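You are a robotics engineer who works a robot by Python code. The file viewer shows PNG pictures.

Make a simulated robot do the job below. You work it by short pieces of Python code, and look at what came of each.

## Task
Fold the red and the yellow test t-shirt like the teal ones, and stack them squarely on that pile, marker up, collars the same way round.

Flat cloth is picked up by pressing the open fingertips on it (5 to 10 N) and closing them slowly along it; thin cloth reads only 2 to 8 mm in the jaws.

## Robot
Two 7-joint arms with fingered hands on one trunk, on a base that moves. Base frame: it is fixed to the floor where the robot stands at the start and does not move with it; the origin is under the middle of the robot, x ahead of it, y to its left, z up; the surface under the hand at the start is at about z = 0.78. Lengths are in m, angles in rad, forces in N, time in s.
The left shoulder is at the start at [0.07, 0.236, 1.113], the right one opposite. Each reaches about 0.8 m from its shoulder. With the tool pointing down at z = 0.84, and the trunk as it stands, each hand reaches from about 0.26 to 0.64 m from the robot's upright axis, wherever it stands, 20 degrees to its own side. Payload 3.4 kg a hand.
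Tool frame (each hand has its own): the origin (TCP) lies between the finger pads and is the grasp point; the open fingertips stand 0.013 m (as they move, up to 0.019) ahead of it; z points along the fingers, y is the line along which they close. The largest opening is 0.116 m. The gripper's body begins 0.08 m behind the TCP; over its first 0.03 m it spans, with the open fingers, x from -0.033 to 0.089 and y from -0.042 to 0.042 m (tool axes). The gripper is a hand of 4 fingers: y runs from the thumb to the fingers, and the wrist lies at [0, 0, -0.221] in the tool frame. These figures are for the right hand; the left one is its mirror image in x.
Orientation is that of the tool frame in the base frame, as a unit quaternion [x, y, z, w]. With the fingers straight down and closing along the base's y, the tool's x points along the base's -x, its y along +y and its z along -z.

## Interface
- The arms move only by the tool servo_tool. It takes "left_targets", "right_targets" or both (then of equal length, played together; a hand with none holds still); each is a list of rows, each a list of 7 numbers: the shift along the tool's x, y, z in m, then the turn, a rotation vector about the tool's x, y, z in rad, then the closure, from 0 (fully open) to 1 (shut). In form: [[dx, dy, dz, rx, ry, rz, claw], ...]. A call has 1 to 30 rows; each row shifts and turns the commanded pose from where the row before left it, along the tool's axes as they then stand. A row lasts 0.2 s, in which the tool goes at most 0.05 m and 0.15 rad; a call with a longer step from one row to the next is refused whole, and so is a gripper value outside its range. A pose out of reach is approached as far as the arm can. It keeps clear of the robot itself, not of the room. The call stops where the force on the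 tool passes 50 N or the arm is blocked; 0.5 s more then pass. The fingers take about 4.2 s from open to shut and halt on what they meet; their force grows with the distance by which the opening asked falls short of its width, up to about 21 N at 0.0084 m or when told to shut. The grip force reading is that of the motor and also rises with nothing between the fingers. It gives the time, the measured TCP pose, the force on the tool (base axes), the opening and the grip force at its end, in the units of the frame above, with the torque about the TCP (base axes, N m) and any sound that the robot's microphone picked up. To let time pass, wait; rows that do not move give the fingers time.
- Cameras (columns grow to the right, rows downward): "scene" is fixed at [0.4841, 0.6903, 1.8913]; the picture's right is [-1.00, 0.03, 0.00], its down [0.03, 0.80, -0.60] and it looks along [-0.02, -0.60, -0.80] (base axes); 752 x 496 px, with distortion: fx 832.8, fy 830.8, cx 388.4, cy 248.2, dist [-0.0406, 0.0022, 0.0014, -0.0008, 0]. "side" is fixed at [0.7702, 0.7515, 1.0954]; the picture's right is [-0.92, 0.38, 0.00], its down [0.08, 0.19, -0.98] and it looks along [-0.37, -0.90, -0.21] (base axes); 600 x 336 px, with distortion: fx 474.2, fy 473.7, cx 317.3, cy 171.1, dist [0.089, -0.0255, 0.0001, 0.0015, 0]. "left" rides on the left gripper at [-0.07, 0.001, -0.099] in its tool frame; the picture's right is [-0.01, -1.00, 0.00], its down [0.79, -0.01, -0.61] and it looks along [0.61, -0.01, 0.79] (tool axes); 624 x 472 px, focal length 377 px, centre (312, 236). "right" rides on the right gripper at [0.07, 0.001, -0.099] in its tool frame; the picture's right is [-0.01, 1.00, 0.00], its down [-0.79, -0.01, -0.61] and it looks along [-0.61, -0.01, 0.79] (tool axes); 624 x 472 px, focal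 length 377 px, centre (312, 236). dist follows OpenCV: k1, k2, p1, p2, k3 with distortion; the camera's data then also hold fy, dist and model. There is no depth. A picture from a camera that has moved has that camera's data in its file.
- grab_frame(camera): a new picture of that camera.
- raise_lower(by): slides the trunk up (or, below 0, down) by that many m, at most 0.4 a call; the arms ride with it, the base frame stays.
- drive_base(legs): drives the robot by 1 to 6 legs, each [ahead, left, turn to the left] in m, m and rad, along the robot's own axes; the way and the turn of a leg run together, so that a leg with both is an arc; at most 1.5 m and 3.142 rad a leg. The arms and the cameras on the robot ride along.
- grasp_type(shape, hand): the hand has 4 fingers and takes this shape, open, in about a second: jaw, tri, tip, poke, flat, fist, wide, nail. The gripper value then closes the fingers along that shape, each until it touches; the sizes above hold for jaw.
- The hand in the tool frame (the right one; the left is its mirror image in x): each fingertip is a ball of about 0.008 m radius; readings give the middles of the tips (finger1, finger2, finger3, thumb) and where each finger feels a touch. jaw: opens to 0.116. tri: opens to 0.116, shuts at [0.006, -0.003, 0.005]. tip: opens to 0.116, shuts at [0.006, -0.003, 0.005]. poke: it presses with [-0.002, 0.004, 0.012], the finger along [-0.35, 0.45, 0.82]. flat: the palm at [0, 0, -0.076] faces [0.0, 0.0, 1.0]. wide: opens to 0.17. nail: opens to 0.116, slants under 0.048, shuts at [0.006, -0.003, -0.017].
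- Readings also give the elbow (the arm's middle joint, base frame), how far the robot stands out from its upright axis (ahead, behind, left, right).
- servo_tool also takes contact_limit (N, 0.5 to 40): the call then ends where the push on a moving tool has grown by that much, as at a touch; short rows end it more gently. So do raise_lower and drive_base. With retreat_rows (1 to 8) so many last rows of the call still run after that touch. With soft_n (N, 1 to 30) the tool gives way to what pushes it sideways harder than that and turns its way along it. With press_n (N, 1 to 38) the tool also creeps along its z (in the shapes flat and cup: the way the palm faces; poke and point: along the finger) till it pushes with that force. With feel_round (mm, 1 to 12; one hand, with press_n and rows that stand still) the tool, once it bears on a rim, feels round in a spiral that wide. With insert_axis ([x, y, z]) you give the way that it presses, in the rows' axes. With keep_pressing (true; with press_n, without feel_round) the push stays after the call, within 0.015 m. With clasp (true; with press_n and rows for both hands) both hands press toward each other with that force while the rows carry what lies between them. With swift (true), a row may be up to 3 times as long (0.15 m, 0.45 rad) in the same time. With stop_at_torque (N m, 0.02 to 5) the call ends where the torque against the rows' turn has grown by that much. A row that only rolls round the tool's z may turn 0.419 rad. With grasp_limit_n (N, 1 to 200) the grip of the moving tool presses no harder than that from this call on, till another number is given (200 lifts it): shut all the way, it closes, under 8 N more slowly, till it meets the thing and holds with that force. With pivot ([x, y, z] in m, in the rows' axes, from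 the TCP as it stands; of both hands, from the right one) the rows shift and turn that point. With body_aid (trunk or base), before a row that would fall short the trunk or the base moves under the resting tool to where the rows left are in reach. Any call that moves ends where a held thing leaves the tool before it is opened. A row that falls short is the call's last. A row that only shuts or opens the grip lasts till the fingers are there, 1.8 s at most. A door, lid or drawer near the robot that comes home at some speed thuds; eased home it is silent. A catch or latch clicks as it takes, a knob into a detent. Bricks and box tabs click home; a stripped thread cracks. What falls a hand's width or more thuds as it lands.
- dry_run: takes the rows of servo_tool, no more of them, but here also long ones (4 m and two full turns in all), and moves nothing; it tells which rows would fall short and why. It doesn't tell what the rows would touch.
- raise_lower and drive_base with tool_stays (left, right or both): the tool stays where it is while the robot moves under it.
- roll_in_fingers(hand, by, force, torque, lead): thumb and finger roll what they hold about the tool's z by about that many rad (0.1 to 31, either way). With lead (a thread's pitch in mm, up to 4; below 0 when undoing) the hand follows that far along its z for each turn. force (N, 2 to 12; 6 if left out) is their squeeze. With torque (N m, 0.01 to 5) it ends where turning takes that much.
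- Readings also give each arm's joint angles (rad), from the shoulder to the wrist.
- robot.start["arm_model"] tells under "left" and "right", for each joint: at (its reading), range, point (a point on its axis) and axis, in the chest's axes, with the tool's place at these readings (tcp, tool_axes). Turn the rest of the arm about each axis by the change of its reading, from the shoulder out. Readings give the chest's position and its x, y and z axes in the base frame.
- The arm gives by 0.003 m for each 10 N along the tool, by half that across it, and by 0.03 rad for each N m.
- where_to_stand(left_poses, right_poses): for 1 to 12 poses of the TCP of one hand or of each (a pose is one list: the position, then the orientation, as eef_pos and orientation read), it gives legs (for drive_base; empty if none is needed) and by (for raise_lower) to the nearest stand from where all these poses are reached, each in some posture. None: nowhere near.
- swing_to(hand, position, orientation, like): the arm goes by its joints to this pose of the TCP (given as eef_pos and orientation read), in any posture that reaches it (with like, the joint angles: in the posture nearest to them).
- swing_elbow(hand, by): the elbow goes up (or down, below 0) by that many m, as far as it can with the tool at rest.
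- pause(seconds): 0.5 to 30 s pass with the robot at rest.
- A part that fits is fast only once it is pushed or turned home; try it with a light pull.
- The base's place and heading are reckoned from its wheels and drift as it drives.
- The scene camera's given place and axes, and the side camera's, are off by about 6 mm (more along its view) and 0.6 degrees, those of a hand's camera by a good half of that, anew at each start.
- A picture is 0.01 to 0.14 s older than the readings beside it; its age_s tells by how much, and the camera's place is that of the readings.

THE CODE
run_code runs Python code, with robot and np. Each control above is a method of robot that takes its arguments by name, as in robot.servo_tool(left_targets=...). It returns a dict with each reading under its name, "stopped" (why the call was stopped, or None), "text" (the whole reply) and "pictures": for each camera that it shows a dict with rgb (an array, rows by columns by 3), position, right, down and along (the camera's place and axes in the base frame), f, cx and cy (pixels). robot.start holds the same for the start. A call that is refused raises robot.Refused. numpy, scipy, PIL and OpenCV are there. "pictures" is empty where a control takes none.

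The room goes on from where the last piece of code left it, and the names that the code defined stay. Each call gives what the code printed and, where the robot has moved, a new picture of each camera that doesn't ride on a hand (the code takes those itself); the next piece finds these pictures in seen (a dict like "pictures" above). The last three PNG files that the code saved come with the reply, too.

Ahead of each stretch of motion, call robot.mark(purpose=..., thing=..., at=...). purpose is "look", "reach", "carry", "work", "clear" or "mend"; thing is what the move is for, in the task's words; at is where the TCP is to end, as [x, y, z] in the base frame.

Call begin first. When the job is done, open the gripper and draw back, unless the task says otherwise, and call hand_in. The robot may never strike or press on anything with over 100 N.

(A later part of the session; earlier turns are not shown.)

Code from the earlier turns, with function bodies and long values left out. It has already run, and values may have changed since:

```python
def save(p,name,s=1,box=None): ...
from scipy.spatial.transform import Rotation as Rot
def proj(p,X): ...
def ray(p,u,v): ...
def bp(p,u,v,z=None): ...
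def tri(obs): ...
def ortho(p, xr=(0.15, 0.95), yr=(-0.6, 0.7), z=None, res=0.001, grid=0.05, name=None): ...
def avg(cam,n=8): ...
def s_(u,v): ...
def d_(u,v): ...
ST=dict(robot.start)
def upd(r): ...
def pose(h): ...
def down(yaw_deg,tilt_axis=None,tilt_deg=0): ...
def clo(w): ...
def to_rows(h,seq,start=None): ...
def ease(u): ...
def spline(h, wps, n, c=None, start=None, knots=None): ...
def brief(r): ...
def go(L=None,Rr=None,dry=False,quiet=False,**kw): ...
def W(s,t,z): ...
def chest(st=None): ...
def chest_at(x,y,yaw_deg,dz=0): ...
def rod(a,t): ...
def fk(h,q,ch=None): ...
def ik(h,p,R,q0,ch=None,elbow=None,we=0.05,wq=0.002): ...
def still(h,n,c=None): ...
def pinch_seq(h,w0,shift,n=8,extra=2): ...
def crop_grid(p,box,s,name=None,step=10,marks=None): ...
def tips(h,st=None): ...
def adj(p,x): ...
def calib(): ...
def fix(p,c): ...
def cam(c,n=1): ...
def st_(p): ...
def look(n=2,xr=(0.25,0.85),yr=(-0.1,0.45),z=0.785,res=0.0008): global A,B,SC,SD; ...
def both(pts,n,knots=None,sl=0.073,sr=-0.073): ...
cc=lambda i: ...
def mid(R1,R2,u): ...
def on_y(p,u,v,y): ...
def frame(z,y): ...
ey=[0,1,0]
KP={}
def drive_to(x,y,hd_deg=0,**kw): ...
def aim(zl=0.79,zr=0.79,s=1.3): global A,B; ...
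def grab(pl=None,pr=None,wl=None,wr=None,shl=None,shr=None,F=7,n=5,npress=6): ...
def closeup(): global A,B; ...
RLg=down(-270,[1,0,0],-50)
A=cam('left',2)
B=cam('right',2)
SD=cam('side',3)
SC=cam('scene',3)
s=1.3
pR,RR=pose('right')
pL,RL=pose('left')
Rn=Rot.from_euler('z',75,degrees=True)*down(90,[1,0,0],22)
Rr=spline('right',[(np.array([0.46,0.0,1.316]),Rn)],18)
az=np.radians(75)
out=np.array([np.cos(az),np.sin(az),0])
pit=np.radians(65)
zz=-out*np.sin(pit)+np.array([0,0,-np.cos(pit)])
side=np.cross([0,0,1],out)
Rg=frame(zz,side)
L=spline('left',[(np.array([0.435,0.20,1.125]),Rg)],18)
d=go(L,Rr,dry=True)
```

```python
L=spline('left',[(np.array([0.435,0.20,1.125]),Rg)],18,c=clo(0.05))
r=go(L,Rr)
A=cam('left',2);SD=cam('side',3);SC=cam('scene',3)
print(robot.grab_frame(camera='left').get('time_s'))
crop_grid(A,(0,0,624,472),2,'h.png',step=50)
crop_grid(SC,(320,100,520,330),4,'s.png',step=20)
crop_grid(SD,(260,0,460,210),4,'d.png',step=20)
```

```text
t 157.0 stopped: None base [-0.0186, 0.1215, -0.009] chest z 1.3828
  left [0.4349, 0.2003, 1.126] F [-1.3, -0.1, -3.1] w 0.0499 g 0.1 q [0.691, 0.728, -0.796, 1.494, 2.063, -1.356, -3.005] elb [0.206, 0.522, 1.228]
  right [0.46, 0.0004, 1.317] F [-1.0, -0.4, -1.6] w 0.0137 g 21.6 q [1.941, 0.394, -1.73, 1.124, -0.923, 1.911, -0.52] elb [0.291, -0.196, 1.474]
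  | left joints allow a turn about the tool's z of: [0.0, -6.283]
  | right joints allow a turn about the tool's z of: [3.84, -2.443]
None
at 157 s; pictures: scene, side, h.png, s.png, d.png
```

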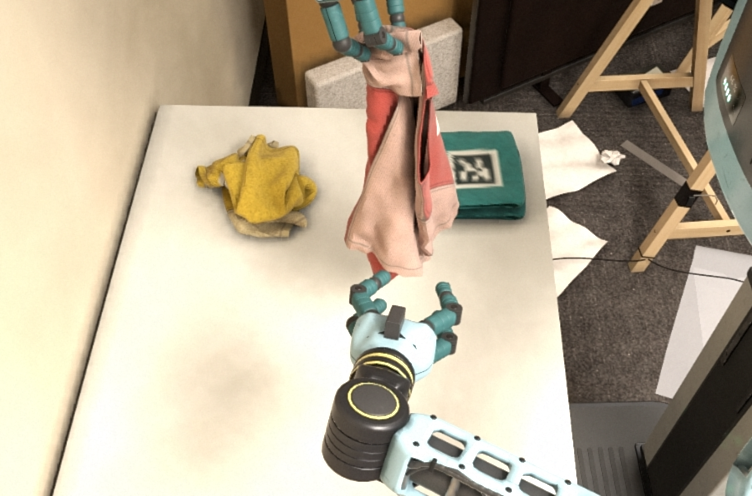

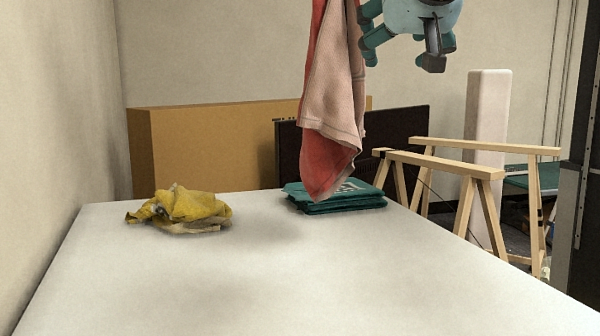

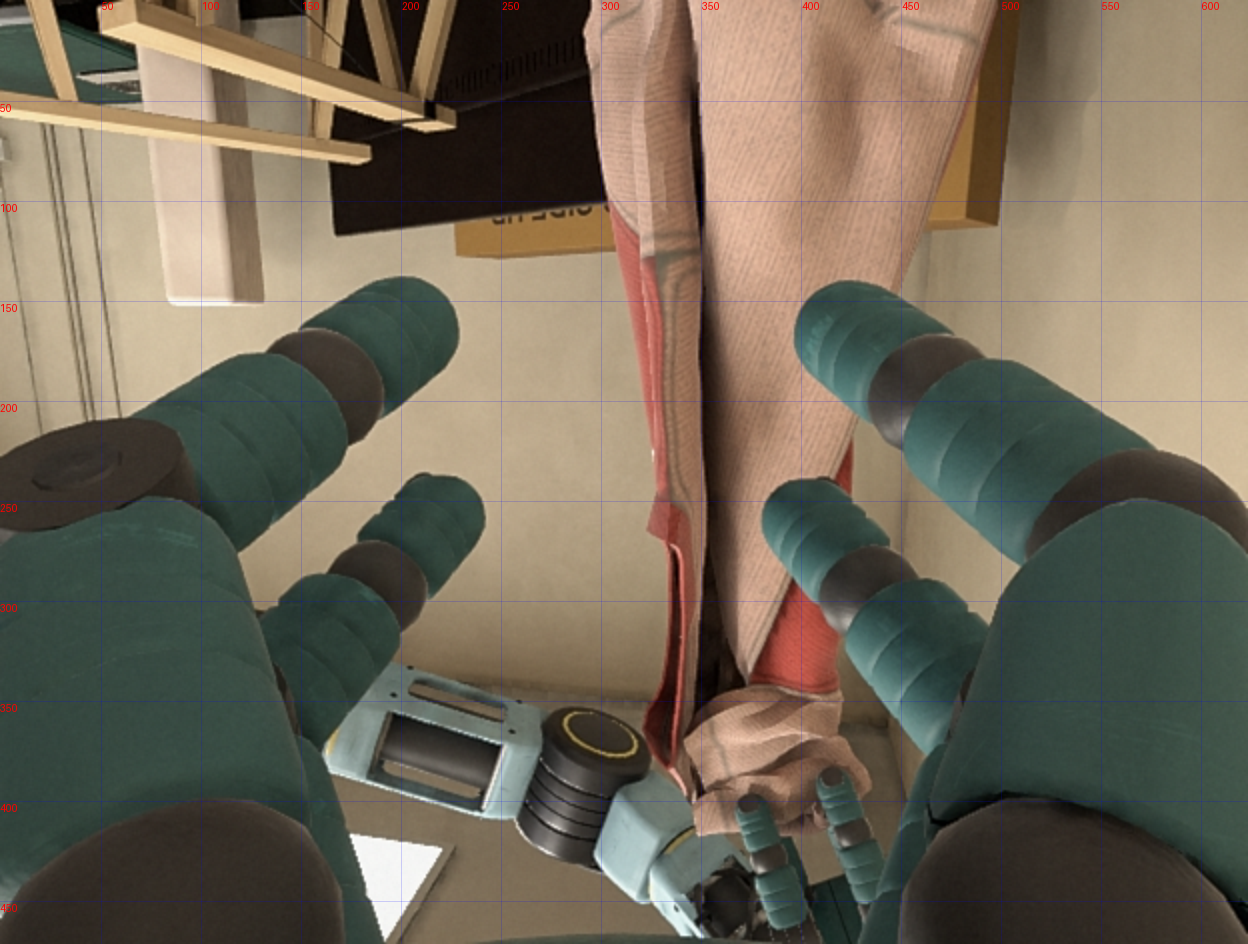

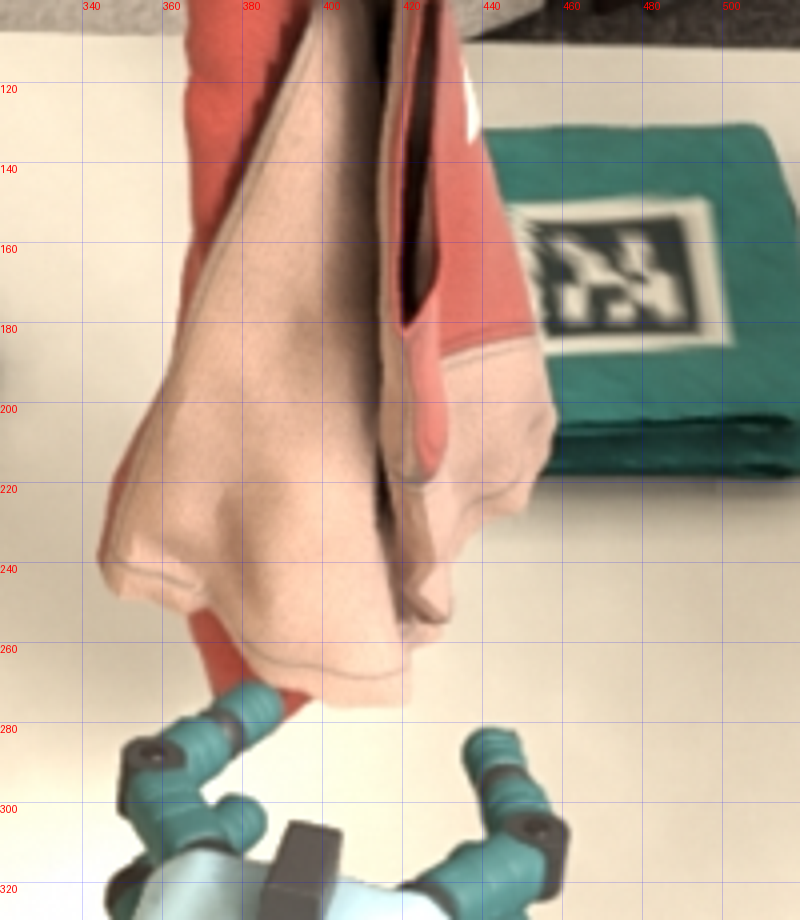

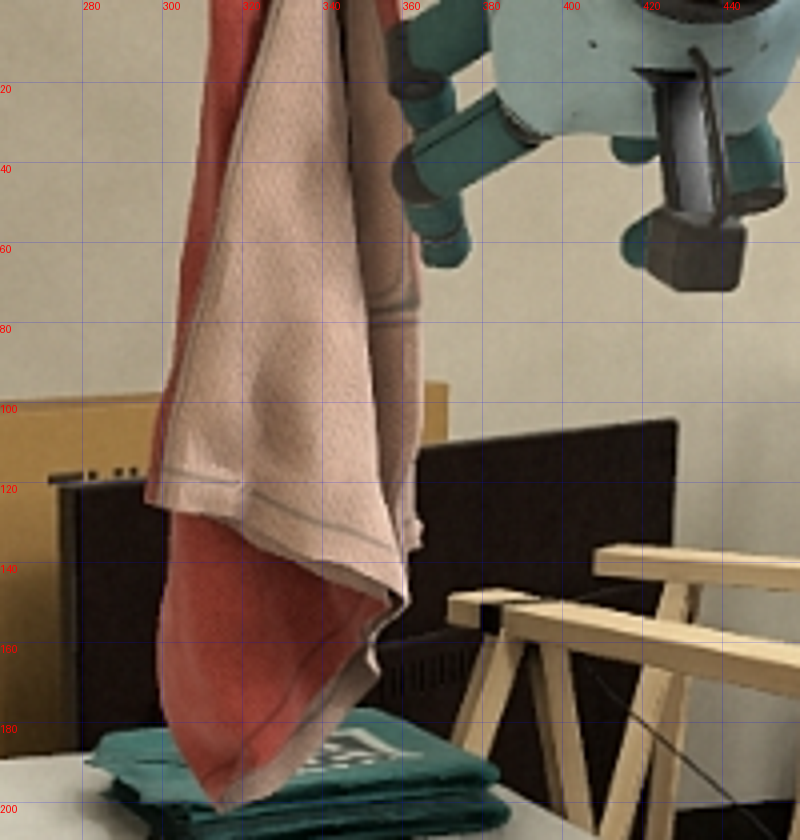

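```python
for n,o in dict(sh=[(A,329,127),(SC,424,219.5),(SD,363.5,76)],tip=[(A,334,270),(SC,421,181)],hemc=[(SC,345,244),(SD,297,124)],pleat=[(SC,421,275),(SD,360,150)],pleat2=[(SC,412,210),(SD,350,70)],pleat3=[(A,352,127),(SD,351,78)]).items():
    X,e=tri(o); KP[n]=X; print(n,X.round(3),e)
pL,RL=pose('left'); print('in tool',RL.inv().apply(KP['sh']-pL).round(3),RL.inv().apply(KP['pleat3']-pL).round(3))
```

```text
sh [0.411 0.054 1.086] [array([ 2.5, -0.5]), array([1.9, 0.5]), array([-0.4, -0.4])]
tip [0.42  0.074 1.182] [array([2.3, 0.2]), array([1.4, 0.2])]
hemc [0.514 0.03  1.01 ] [array([-1.1, -0.6]), array([1. , 0.3])]
pleat [0.412 0.053 0.965] [array([-0.2, -0.1]), array([0.2, 0.1])]
pleat2 [0.428 0.044 1.095] [array([-0.7, -0.4]), array([0.6, 0.2])]
pleat3 [0.421 0.03  1.083] [array([-0.2, -2. ]), array([-0.1, -0.9])]
in tool [ 0.026 -0.014  0.15 ] [ 0.033 -0.03   0.17 ]
at 157 s; pictures: none, as the robot has not moved
```

```python
pit=np.radians(70); zz=-out*np.sin(pit)+np.array([0,0,-np.cos(pit)]); Rg=frame(zz,side)
w=0.036; off=side*(w/2+0.008)-zz*0.005   # from the +x tips' middle to the TCP
zc=1.092
pts=[(0.434,0.085),(0.427,0.050),(0.408,0.044),(0.398,0.028)]
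L=spline('left',[(np.array([x,y,zc])+off,Rg) for x,y in pts],16,c=clo(w),knots=[0,.4,.62,.8,1])
d=go(L,dry=True)
if 'every row is in reach' in d['text']: r=go(L)
A=cam('left',2);SD=cam('side',3);SC=cam('scene',3)
crop_grid(A,(0,0,624,472),2,'h.png',step=50)
crop_grid(SC,(340,120,500,290),5,'s.png',step=20)
crop_grid(SD,(290,0,450,160),5,'d.png',step=20)
```

```text
left_targets n 16 max step 0.021 0.021
every row is in reach
left fingertips at the last pose, as now bent (base frame): [[0.342, 0.049, 1.074], [0.339, 0.037, 1.11], [0.402, 0.02, 1.11], [0.406, 0.032, 1.075]]
t 160.6 stopped: None base [-0.0186, 0.1215, -0.009] chest z 1.3835
  left [0.3735, 0.0388, 1.0936] F [-2.2, -0.2, -3.1] w 0.0367 g 0.1 q [0.59, 0.454, -0.951, 1.59, 1.864, -1.044, -2.876] elb [0.207, 0.455, 1.18]
  right [0.4599, -0.001, 1.3172] F [-1.1, -0.5, -1.7] w 0.0137 g 21.2 q [1.941, 0.396, -1.73, 1.126, -0.923, 1.911, -0.522] elb [0.291, -0.197, 1.475]
  | left joints allow a turn about the tool's z of: [0.0, -6.283]
at 161 s; pictures: scene, side, h.png, s.png, d.png
```

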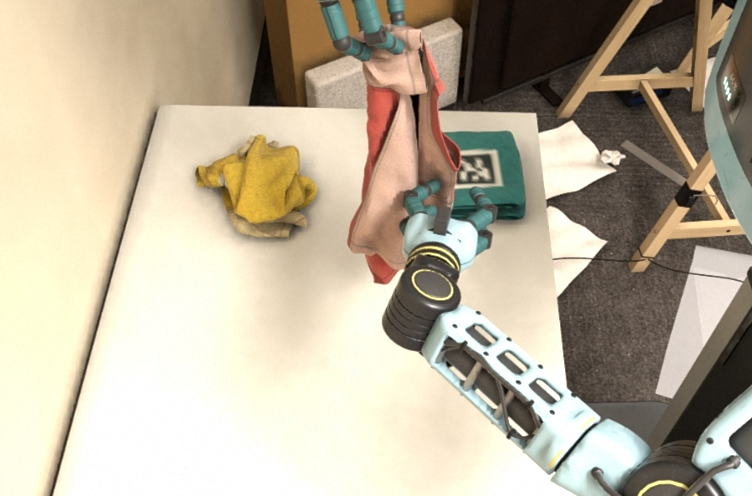

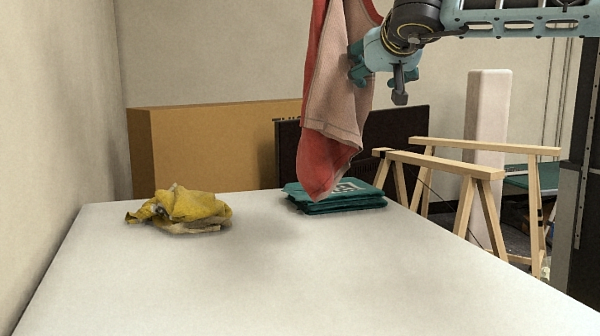

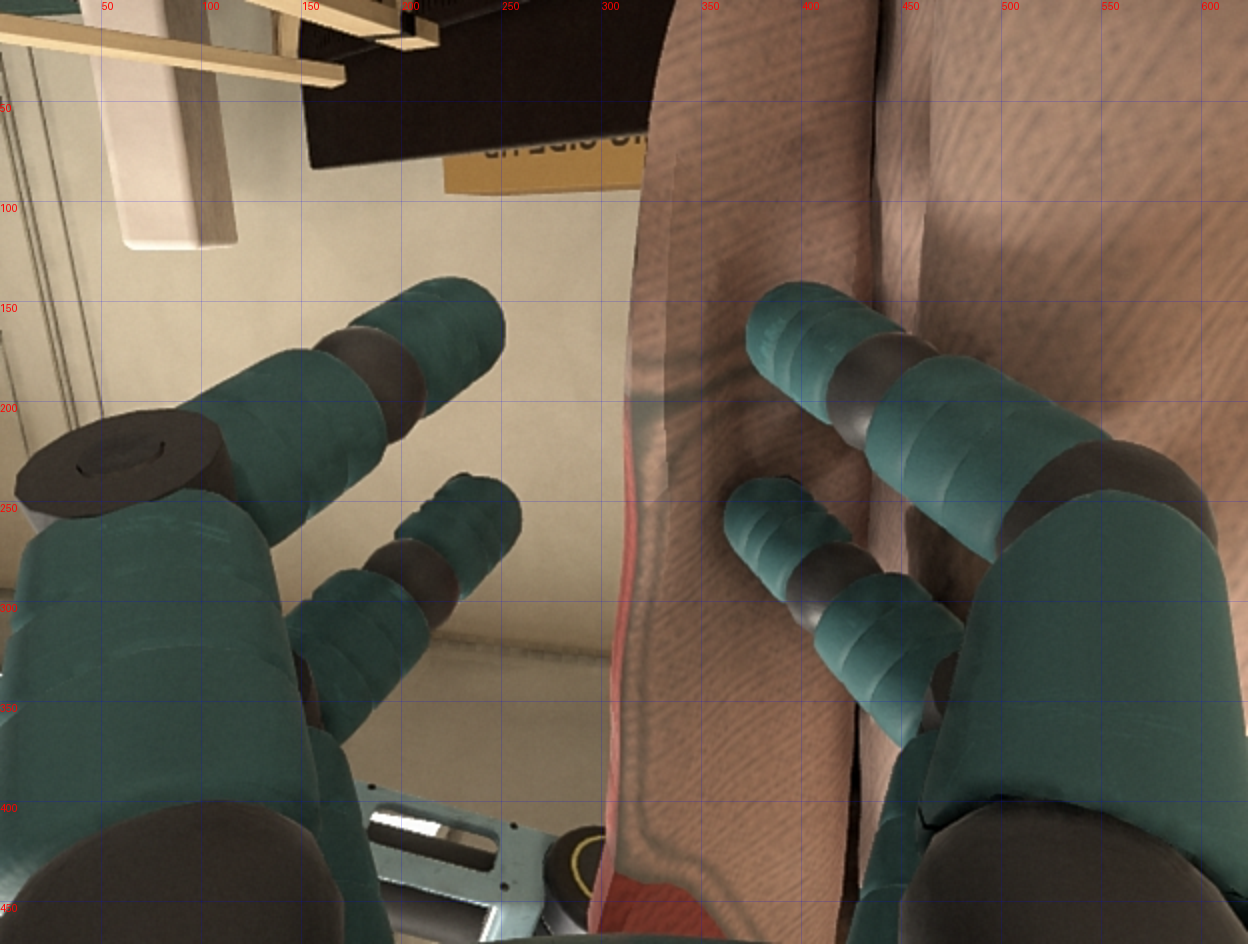

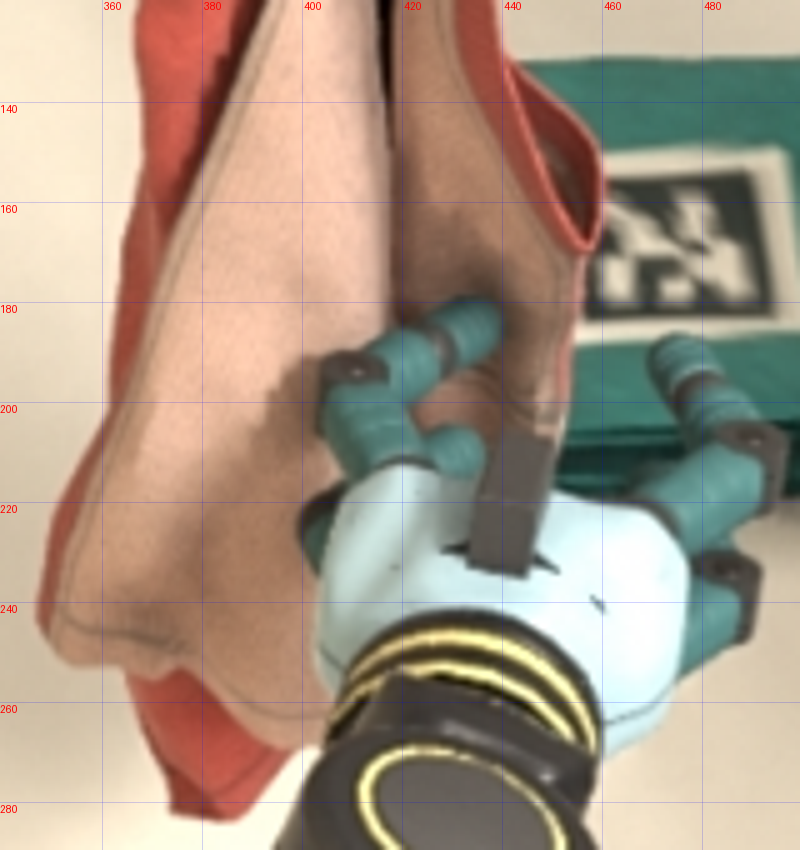

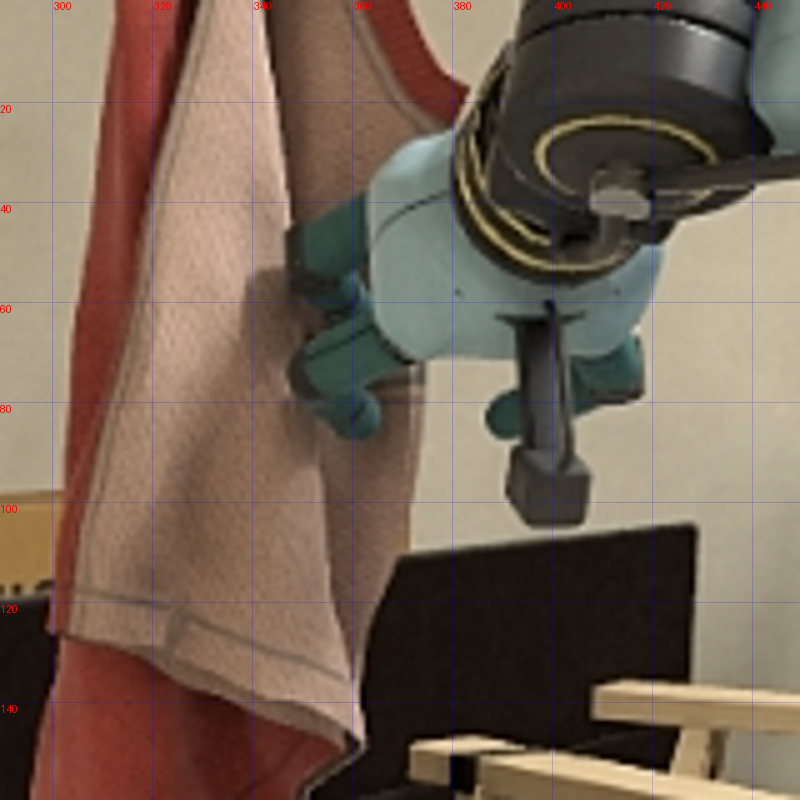

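```python
pL,RL=pose('left')
X,e=tri([(A,315,197),(SC,451,203),(SD,374,76)]); print(X.round(3),e,RL.inv().apply(X-pL).round(3))
X,e=tri([(A,298,440),(SC,456,170),(SD,381,24)]); print(X.round(3),e,RL.inv().apply(X-pL).round(3))
T=tips('left'); print(proj(SC,T).round(1),proj(SD,T).round(1))
```

```text
[0.376 0.029 1.086] [array([ 9.1, -3.3]), array([1.6, 0.3]), array([ 0.7, -0.7])] [-0.004 -0.005  0.011]
[0.376 0.049 1.168] [array([10.8, -5.7]), array([2. , 1.4]), array([ 0.9, -1.5])] [ 0.067 -0.    -0.035]
[[474.7 220.5]
 [478.9 194.9]
 [437.3 187.1]
 [433.5 212.7]] [[394.1  82.9]
 [392.9  61.2]
 [362.4  61. ]
 [363.4  82.2]]
at 161 s; pictures: none, as the robot has not moved
```

```python
L=spline('left',[(pL-side*0.016-out*0.004,RL),(pL-side*0.026-out*0.02,RL)],8)
r=go(L)
A=cam('left',2);SD=cam('side',3);SC=cam('scene',3)
crop_grid(A,(0,0,624,472),2,'h.png',step=50)
crop_grid(SC,(340,120,500,290),5,'s.png',step=20)
crop_grid(SD,(290,0,450,160),5,'d.png',step=20)
```

```text
t 163.5 stopped: None base [-0.0186, 0.1215, -0.009] chest z 1.3835
  left [0.3936, 0.0126, 1.0936] F [-1.5, 0.8, -2.9] w 0.0367 g 0.0 q [0.648, 0.342, -0.962, 1.454, 1.848, -1.058, -2.889] elb [0.2241, 0.425, 1.182]
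  right [0.4598, -0.001, 1.3172] F [-0.8, -0.4, -1.9] w 0.0137 g 20.8 q [1.941, 0.396, -1.73, 1.126, -0.923, 1.911, -0.52] elb [0.291, -0.197, 1.475]
  | left joints allow a turn about the tool's z of: [0.0, -6.283]
at 164 s; pictures: scene, side, h.png, s.png, d.png
```

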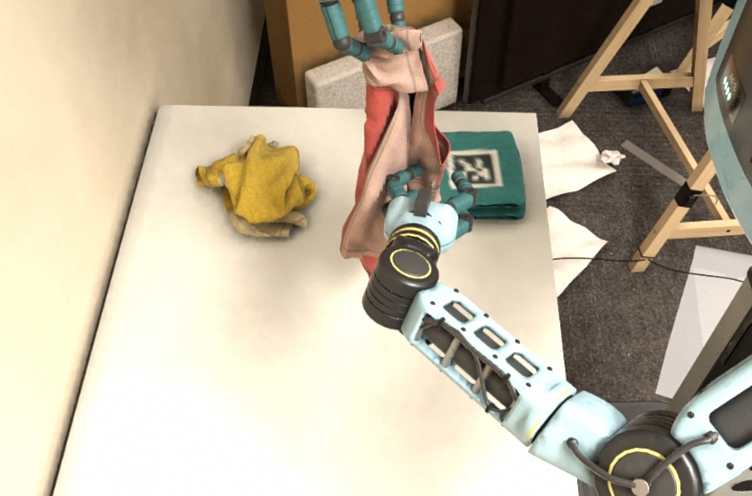

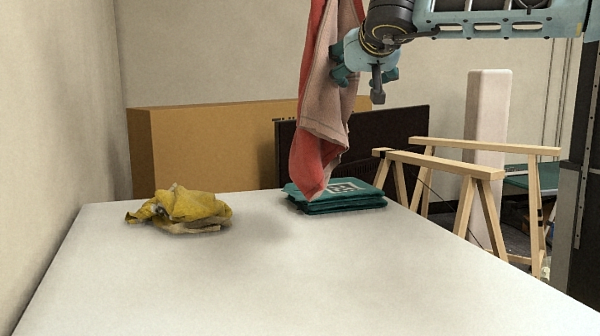

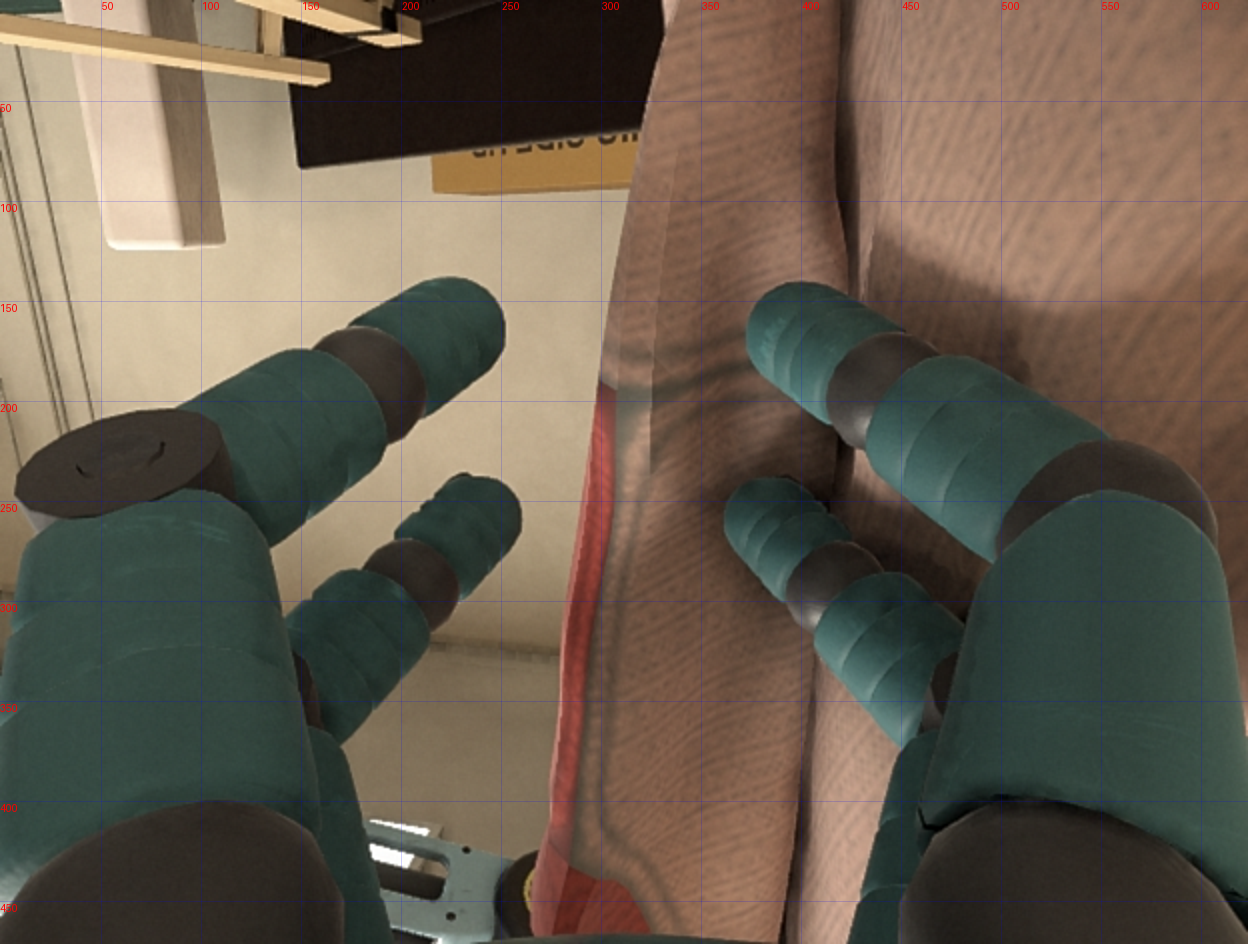

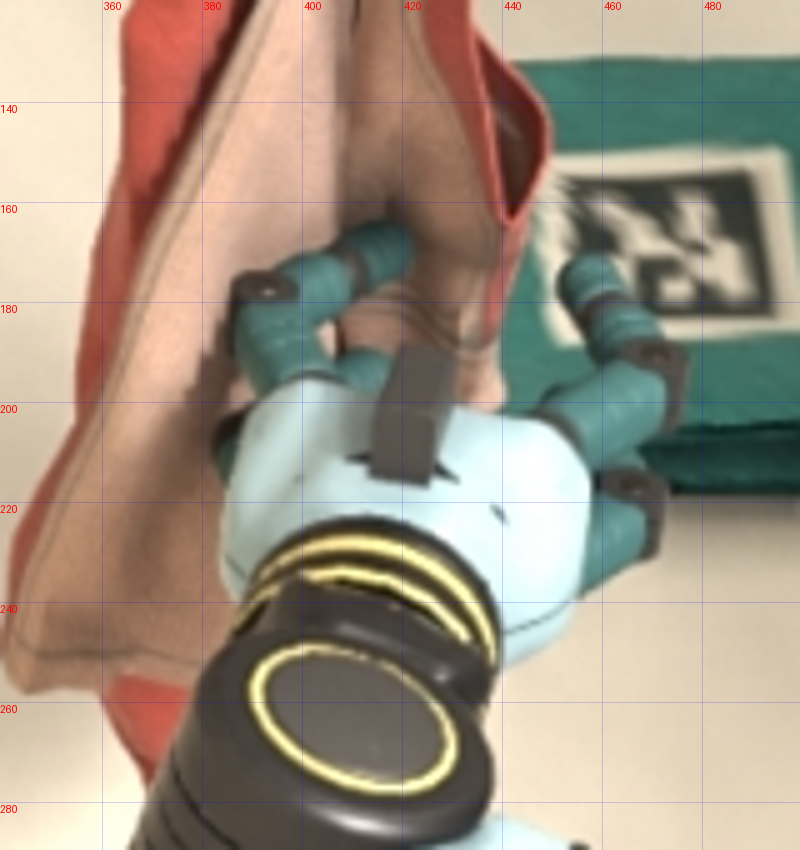

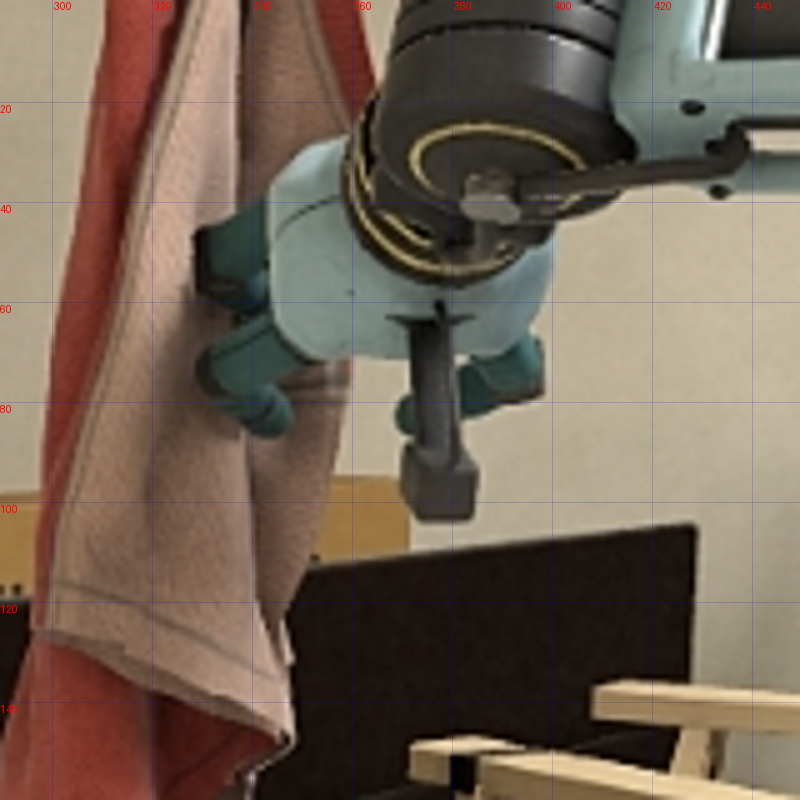

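```python
pL,RL=pose('left'); T=tips('left'); piv=T[[2,3]].mean(0)
L=[]
N=16
for i in range(1,N+1):
    u=min(1,i/8); Rn=Rot.from_euler('z',32*ease(u),degrees=True)*RL
    wv=0.036*np.clip(1-(i-6)/8,0,1)
    loc=np.array([0,-(wv/2+0.008),0.005])
    L.append((piv-Rn.apply(loc),Rn,clo(wv)))
d=go(L,dry=True)
if 'every row is in reach' in d['text']: r=go(L)
print(ST['left_fingertips'])
A=cam('left',2);SD=cam('side',3);SC=cam('scene',3)
crop_grid(A,(0,0,624,472),2,'h.png',step=50)
crop_grid(SC,(340,120,500,290),5,'s.png',step=20)
```

```text
left_targets n 16 max step 0.003 0.108
every row is in reach
left fingertips at the last pose, as now bent (base frame): [[0.383, -0.002, 1.075], [0.386, -0.014, 1.11], [0.436, 0.001, 1.11], [0.432, 0.014, 1.076]]
t 167.0 stopped: None base [-0.0186, 0.1215, -0.009] chest z 1.3836
  left [0.4083, 0.0043, 1.0943] F [-0.7, 1.1, -1.6] w 0.0133 g 20.9 q [0.475, 0.482, -1.042, 1.848, 1.089, -0.49, -2.039] elb [0.18, 0.461, 1.165]
  right [0.4598, -0.0009, 1.3172] F [-1.0, -0.5, -1.7] w 0.0137 g 21.1 q [1.941, 0.396, -1.731, 1.124, -0.923, 1.911, -0.522] elb [0.291, -0.197, 1.475]
  | left joints allow a turn about the tool's z of: [4.189, -3.491]
[[-0.0195, 0.006, 0.0004], [0.0192, 0.008, 0.0023], [0.0194, -0.0074, 0.0024], [-0.0188, -0.0104, 0.0022]]
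at 167 s; pictures: scene, side, h.png, s.png
```

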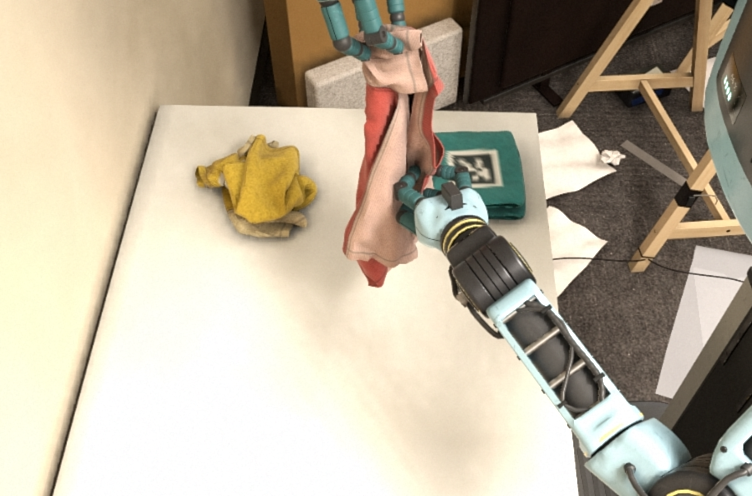

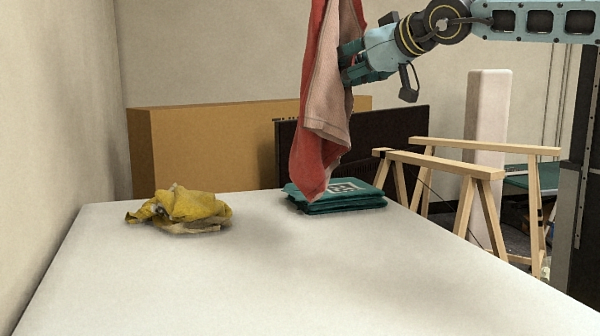

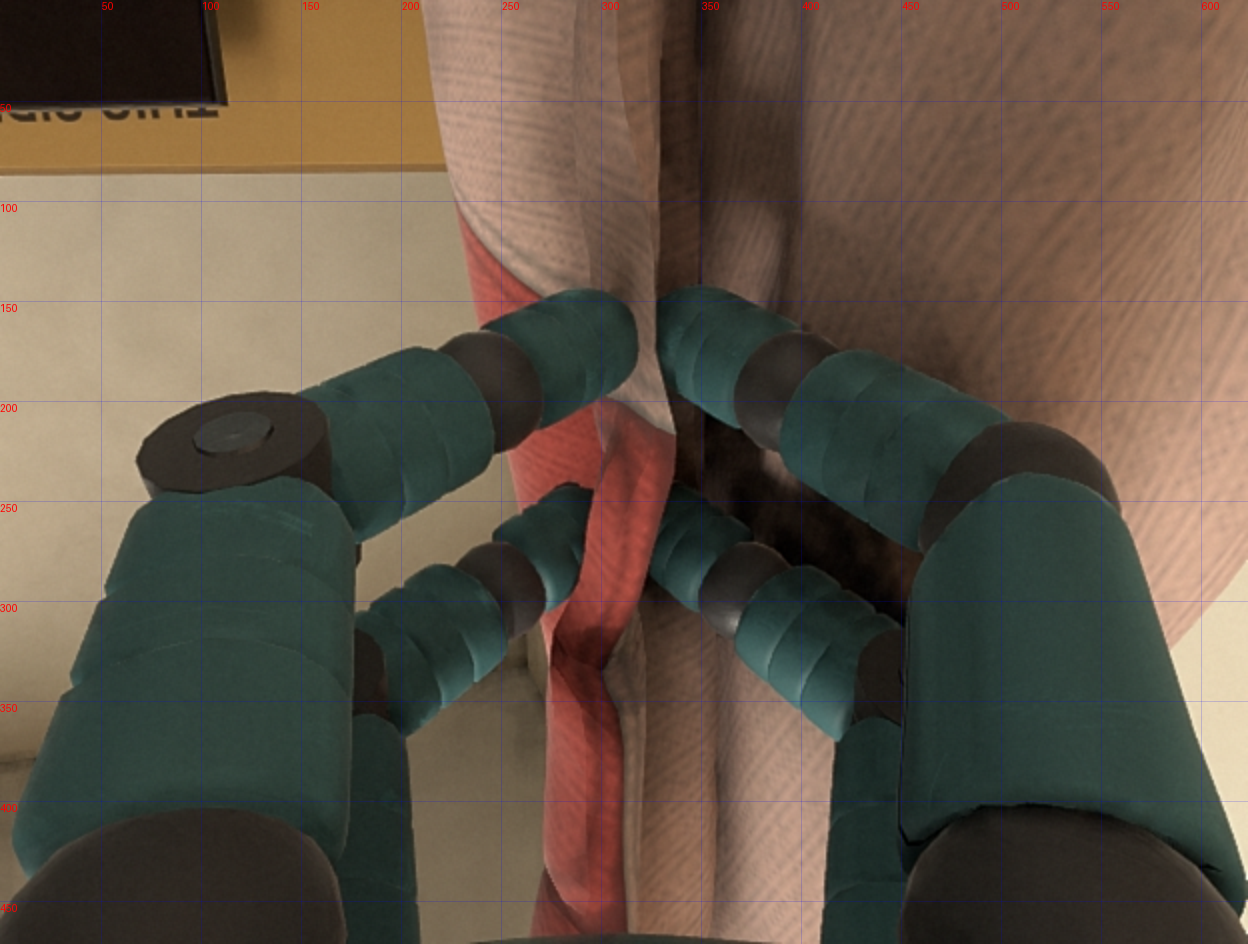

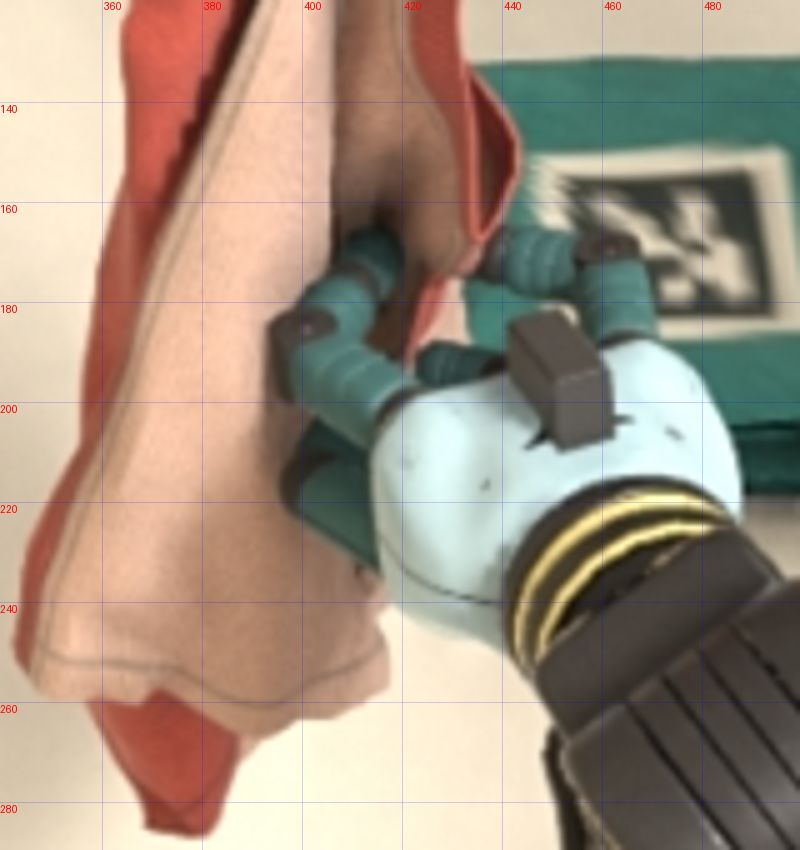

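```python
pL,RL=pose('left'); pR,RR=pose('right')
RLf=down(-270,ey,-30); RRf=down(90,ey,-30)
robot.mark(purpose="mend",thing="red t-shirt",at=[0.55,0.265,1.29])
cR=np.array([0.55,0.02,1.29])
wl=[];wr=[]
for u,a in [(0.33,25),(0.66,58),(1,90)]:
    c=pR+(cR-pR)*u; rad=0.225+0.02*u
    wr.append((c,mid(RR,RRf,u)))
    wl.append((c+np.array([-0.05*(1-u),rad*np.sin(np.radians(a)),-rad*np.cos(np.radians(a))]),mid(RL,RLf,u)))
L=spline('left',wl,22,knots=[0,.33,.66,1]); Rr=spline('right',wr,22,knots=[0,.33,.66,1])
d=go(L,Rr,dry=True)
if 'every row is in reach' in d['text']: r=go(L,Rr)
A=cam('left',2);B=cam('right',2);SD=cam('side',3);SC=cam('scene',3)
save(np.hstack([A['rgb'],B['rgb']]),'h.png',1.3)
```

```text
left_targets n 22 max step 0.034 0.092
right_targets n 22 max step 0.007 0.111
every row is in reach
left fingertips at the last pose, as now bent (base frame): [[0.545, 0.284, 1.286], [0.544, 0.246, 1.284], [0.558, 0.246, 1.292], [0.56, 0.284, 1.293]]
right fingertips at the last pose, as now bent (base frame): [[0.545, 0.001, 1.284], [0.543, 0.039, 1.283], [0.559, 0.039, 1.292], [0.561, 0.001, 1.293]]
t 172.4 stopped: None base [-0.0186, 0.1215, -0.009] chest z 1.3831
  left [0.5501, 0.2655, 1.2897] F [-0.1, 0.6, 0.2] w 0.0129 g 20.8 q [1.382, 0.634, -1.028, 1.778, 1.033, -1.742, -2.192] elb [0.285, 0.497, 1.354]
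  right [0.55, 0.0202, 1.2894] F [1.4, 0.4, 1.0] w 0.0133 g 21.1 q [2.182, 0.497, -2.009, 1.698, -1.541, 1.168, 1.164] elb [0.2579, -0.225, 1.518]
  | left joints allow a turn about the tool's z of: [0.873, -5.411]
  | right joints allow a turn about the tool's z of: [1.92, -4.014]
at 173 s; pictures: scene, side, h.png
```

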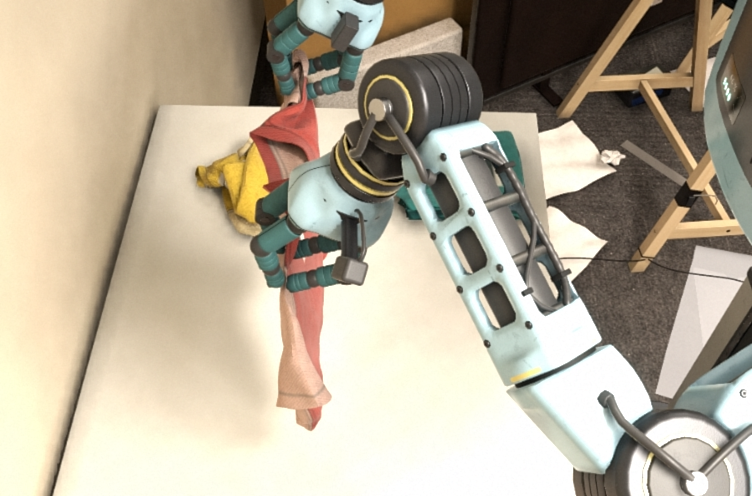

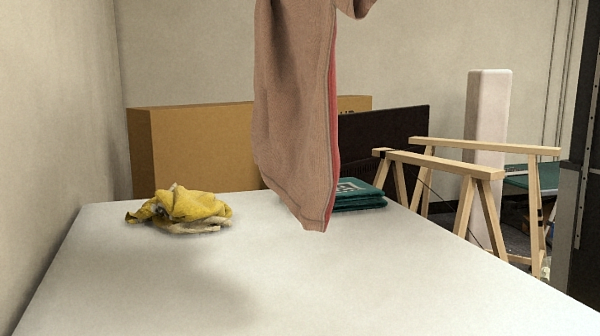

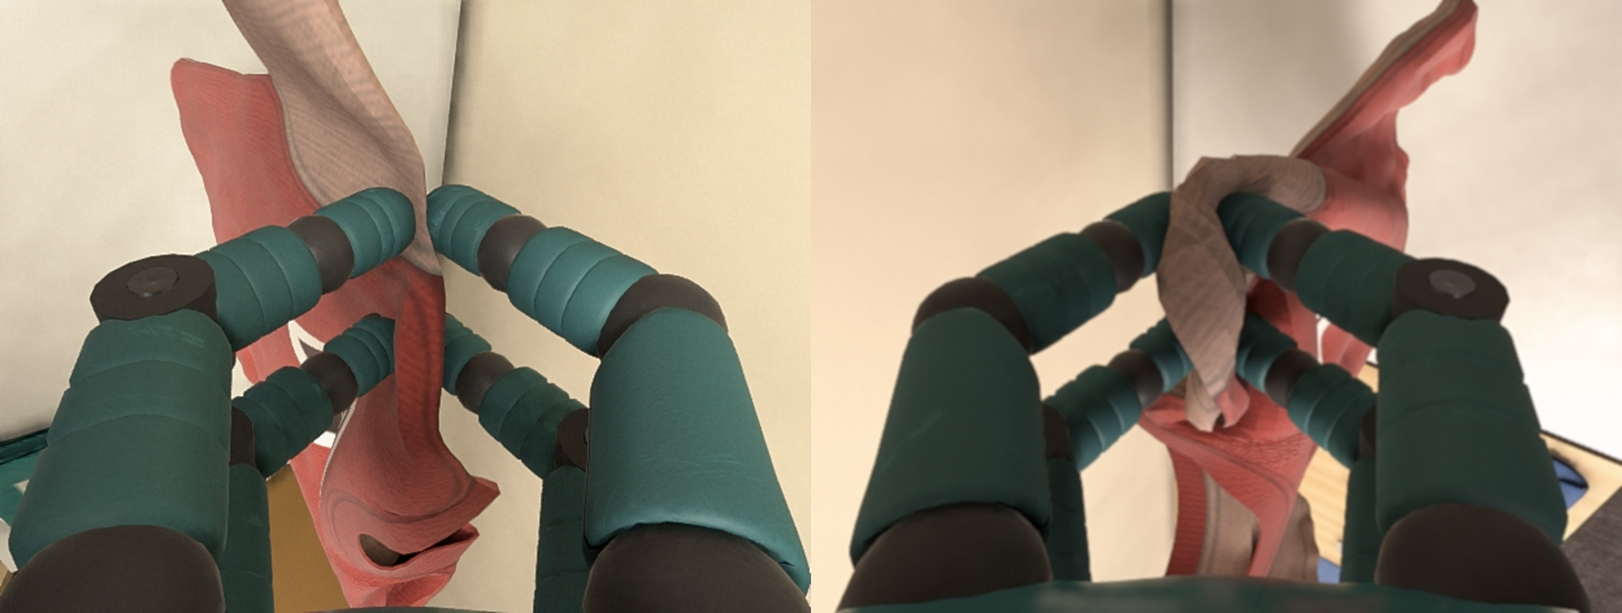

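```python
def pair(pts,n,yl,yr,knots=None,c=None):
    L=spline('left',[(np.array([x,yl,z]),down(-270,ey,-p)) for x,z,p in pts],n,knots=knots,c=c)
    Rr=spline('right',[(np.array([x,yr,z]),down(90,ey,-p)) for x,z,p in pts],n,knots=knots,c=c)
    return L,Rr
robot.mark(purpose="mend",thing="red t-shirt",at=[0.31,0.28,0.815])
L,Rr=pair([(0.66,1.28,45),(0.755,1.235,60)],14,0.281,0.009)
d=go(L,Rr,dry=True)
if 'every row is in reach' in d['text']: r=go(L,Rr)
A=cam('left',2);B=cam('right',2);SD=cam('side',3);SC=cam('scene',3)
save(np.hstack([A['rgb'],B['rgb']]),'h.png',1.3)
```

```text
left_targets n 14 max step 0.024 0.061
right_targets n 14 max step 0.024 0.06
every row is in reach
left fingertips at the last pose, as now bent (base frame): [[0.754, 0.3, 1.23], [0.753, 0.262, 1.229], [0.761, 0.262, 1.241], [0.763, 0.3, 1.243]]
right fingertips at the last pose, as now bent (base frame): [[0.753, -0.01, 1.23], [0.753, 0.028, 1.228], [0.762, 0.028, 1.244], [0.763, -0.009, 1.244]]
t 176.3 stopped: None base [-0.0186, 0.1215, -0.009] chest z 1.3835
  left [0.7551, 0.2808, 1.2347] F [1.4, -0.8, 1.2] w 0.0125 g 20.3 q [1.271, 0.428, -1.161, 1.155, 0.475, -0.909, -2.272] elb [0.302, 0.444, 1.318]
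  right [0.7551, 0.0087, 1.2361] F [2.8, 2.4, 2.0] w 0.0133 g 21.2 q [1.805, 0.22, -2.15, 1.049, -2.213, 0.642, 1.412] elb [0.313, -0.154, 1.431]
  | left joints allow a turn about the tool's z of: [1.396, -4.712]
  | right joints allow a turn about the tool's z of: [2.269, -4.538]
at 177 s; pictures: scene, side, h.png
```

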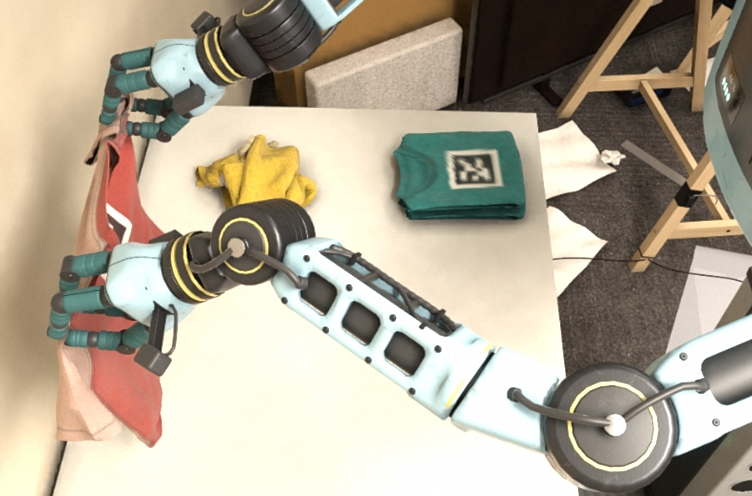

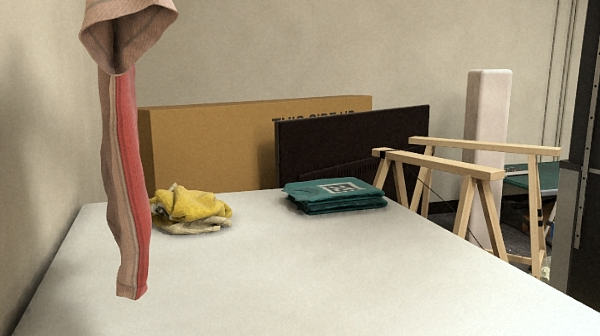

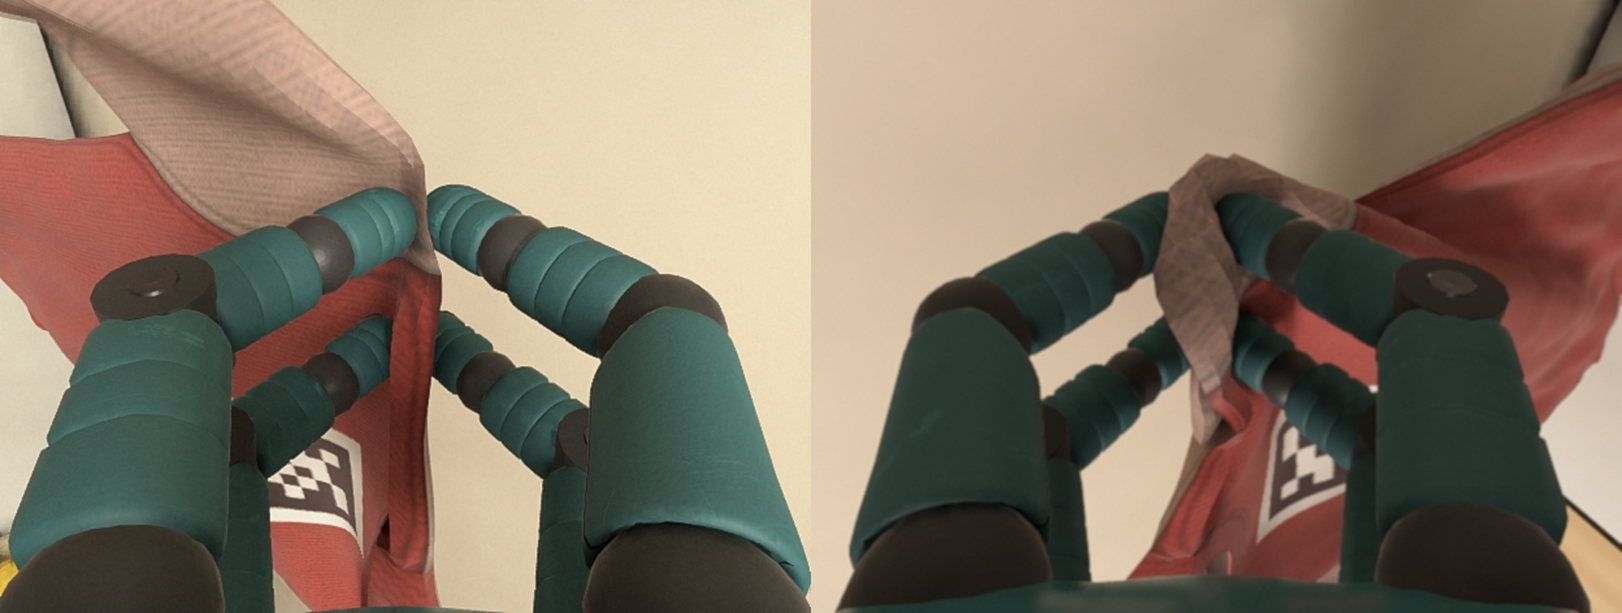

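```python
L,Rr=pair([(0.745,1.19,58),(0.665,1.115,55),(0.53,0.995,48),(0.40,0.885,40),(0.305,0.815,33)],28,0.280,0.010)
d=go(L,Rr,dry=True)
if 'every row is in reach' in d['text']: r=go(L,Rr)
look(xr=(0.15,0.85),yr=(-0.2,0.45),res=0.0009)
```

```text
left_targets n 28 max step 0.036 0.029
right_targets n 28 max step 0.036 0.029
right hand would fall short: row 19, 21, 25 (row 19: joint 3, 5 at its end (1 is at the shoulder); short by 0.011 m and 0.017 rad; another posture of the arm reaches the last pose; with body_aid the robot looks for a place from which the rows are in reach)
left fingertips at the last pose, as now bent (base frame): [[0.303, 0.297, 0.81], [0.302, 0.259, 0.809], [0.317, 0.259, 0.816], [0.318, 0.297, 0.817]]
right fingertips at the last pose, as now bent (base frame): [[0.302, -0.008, 0.81], [0.302, 0.03, 0.808], [0.317, 0.03, 0.817], [0.318, -0.007, 0.817]]
at 177 s; pictures: scene, side, h.png, o.png
```

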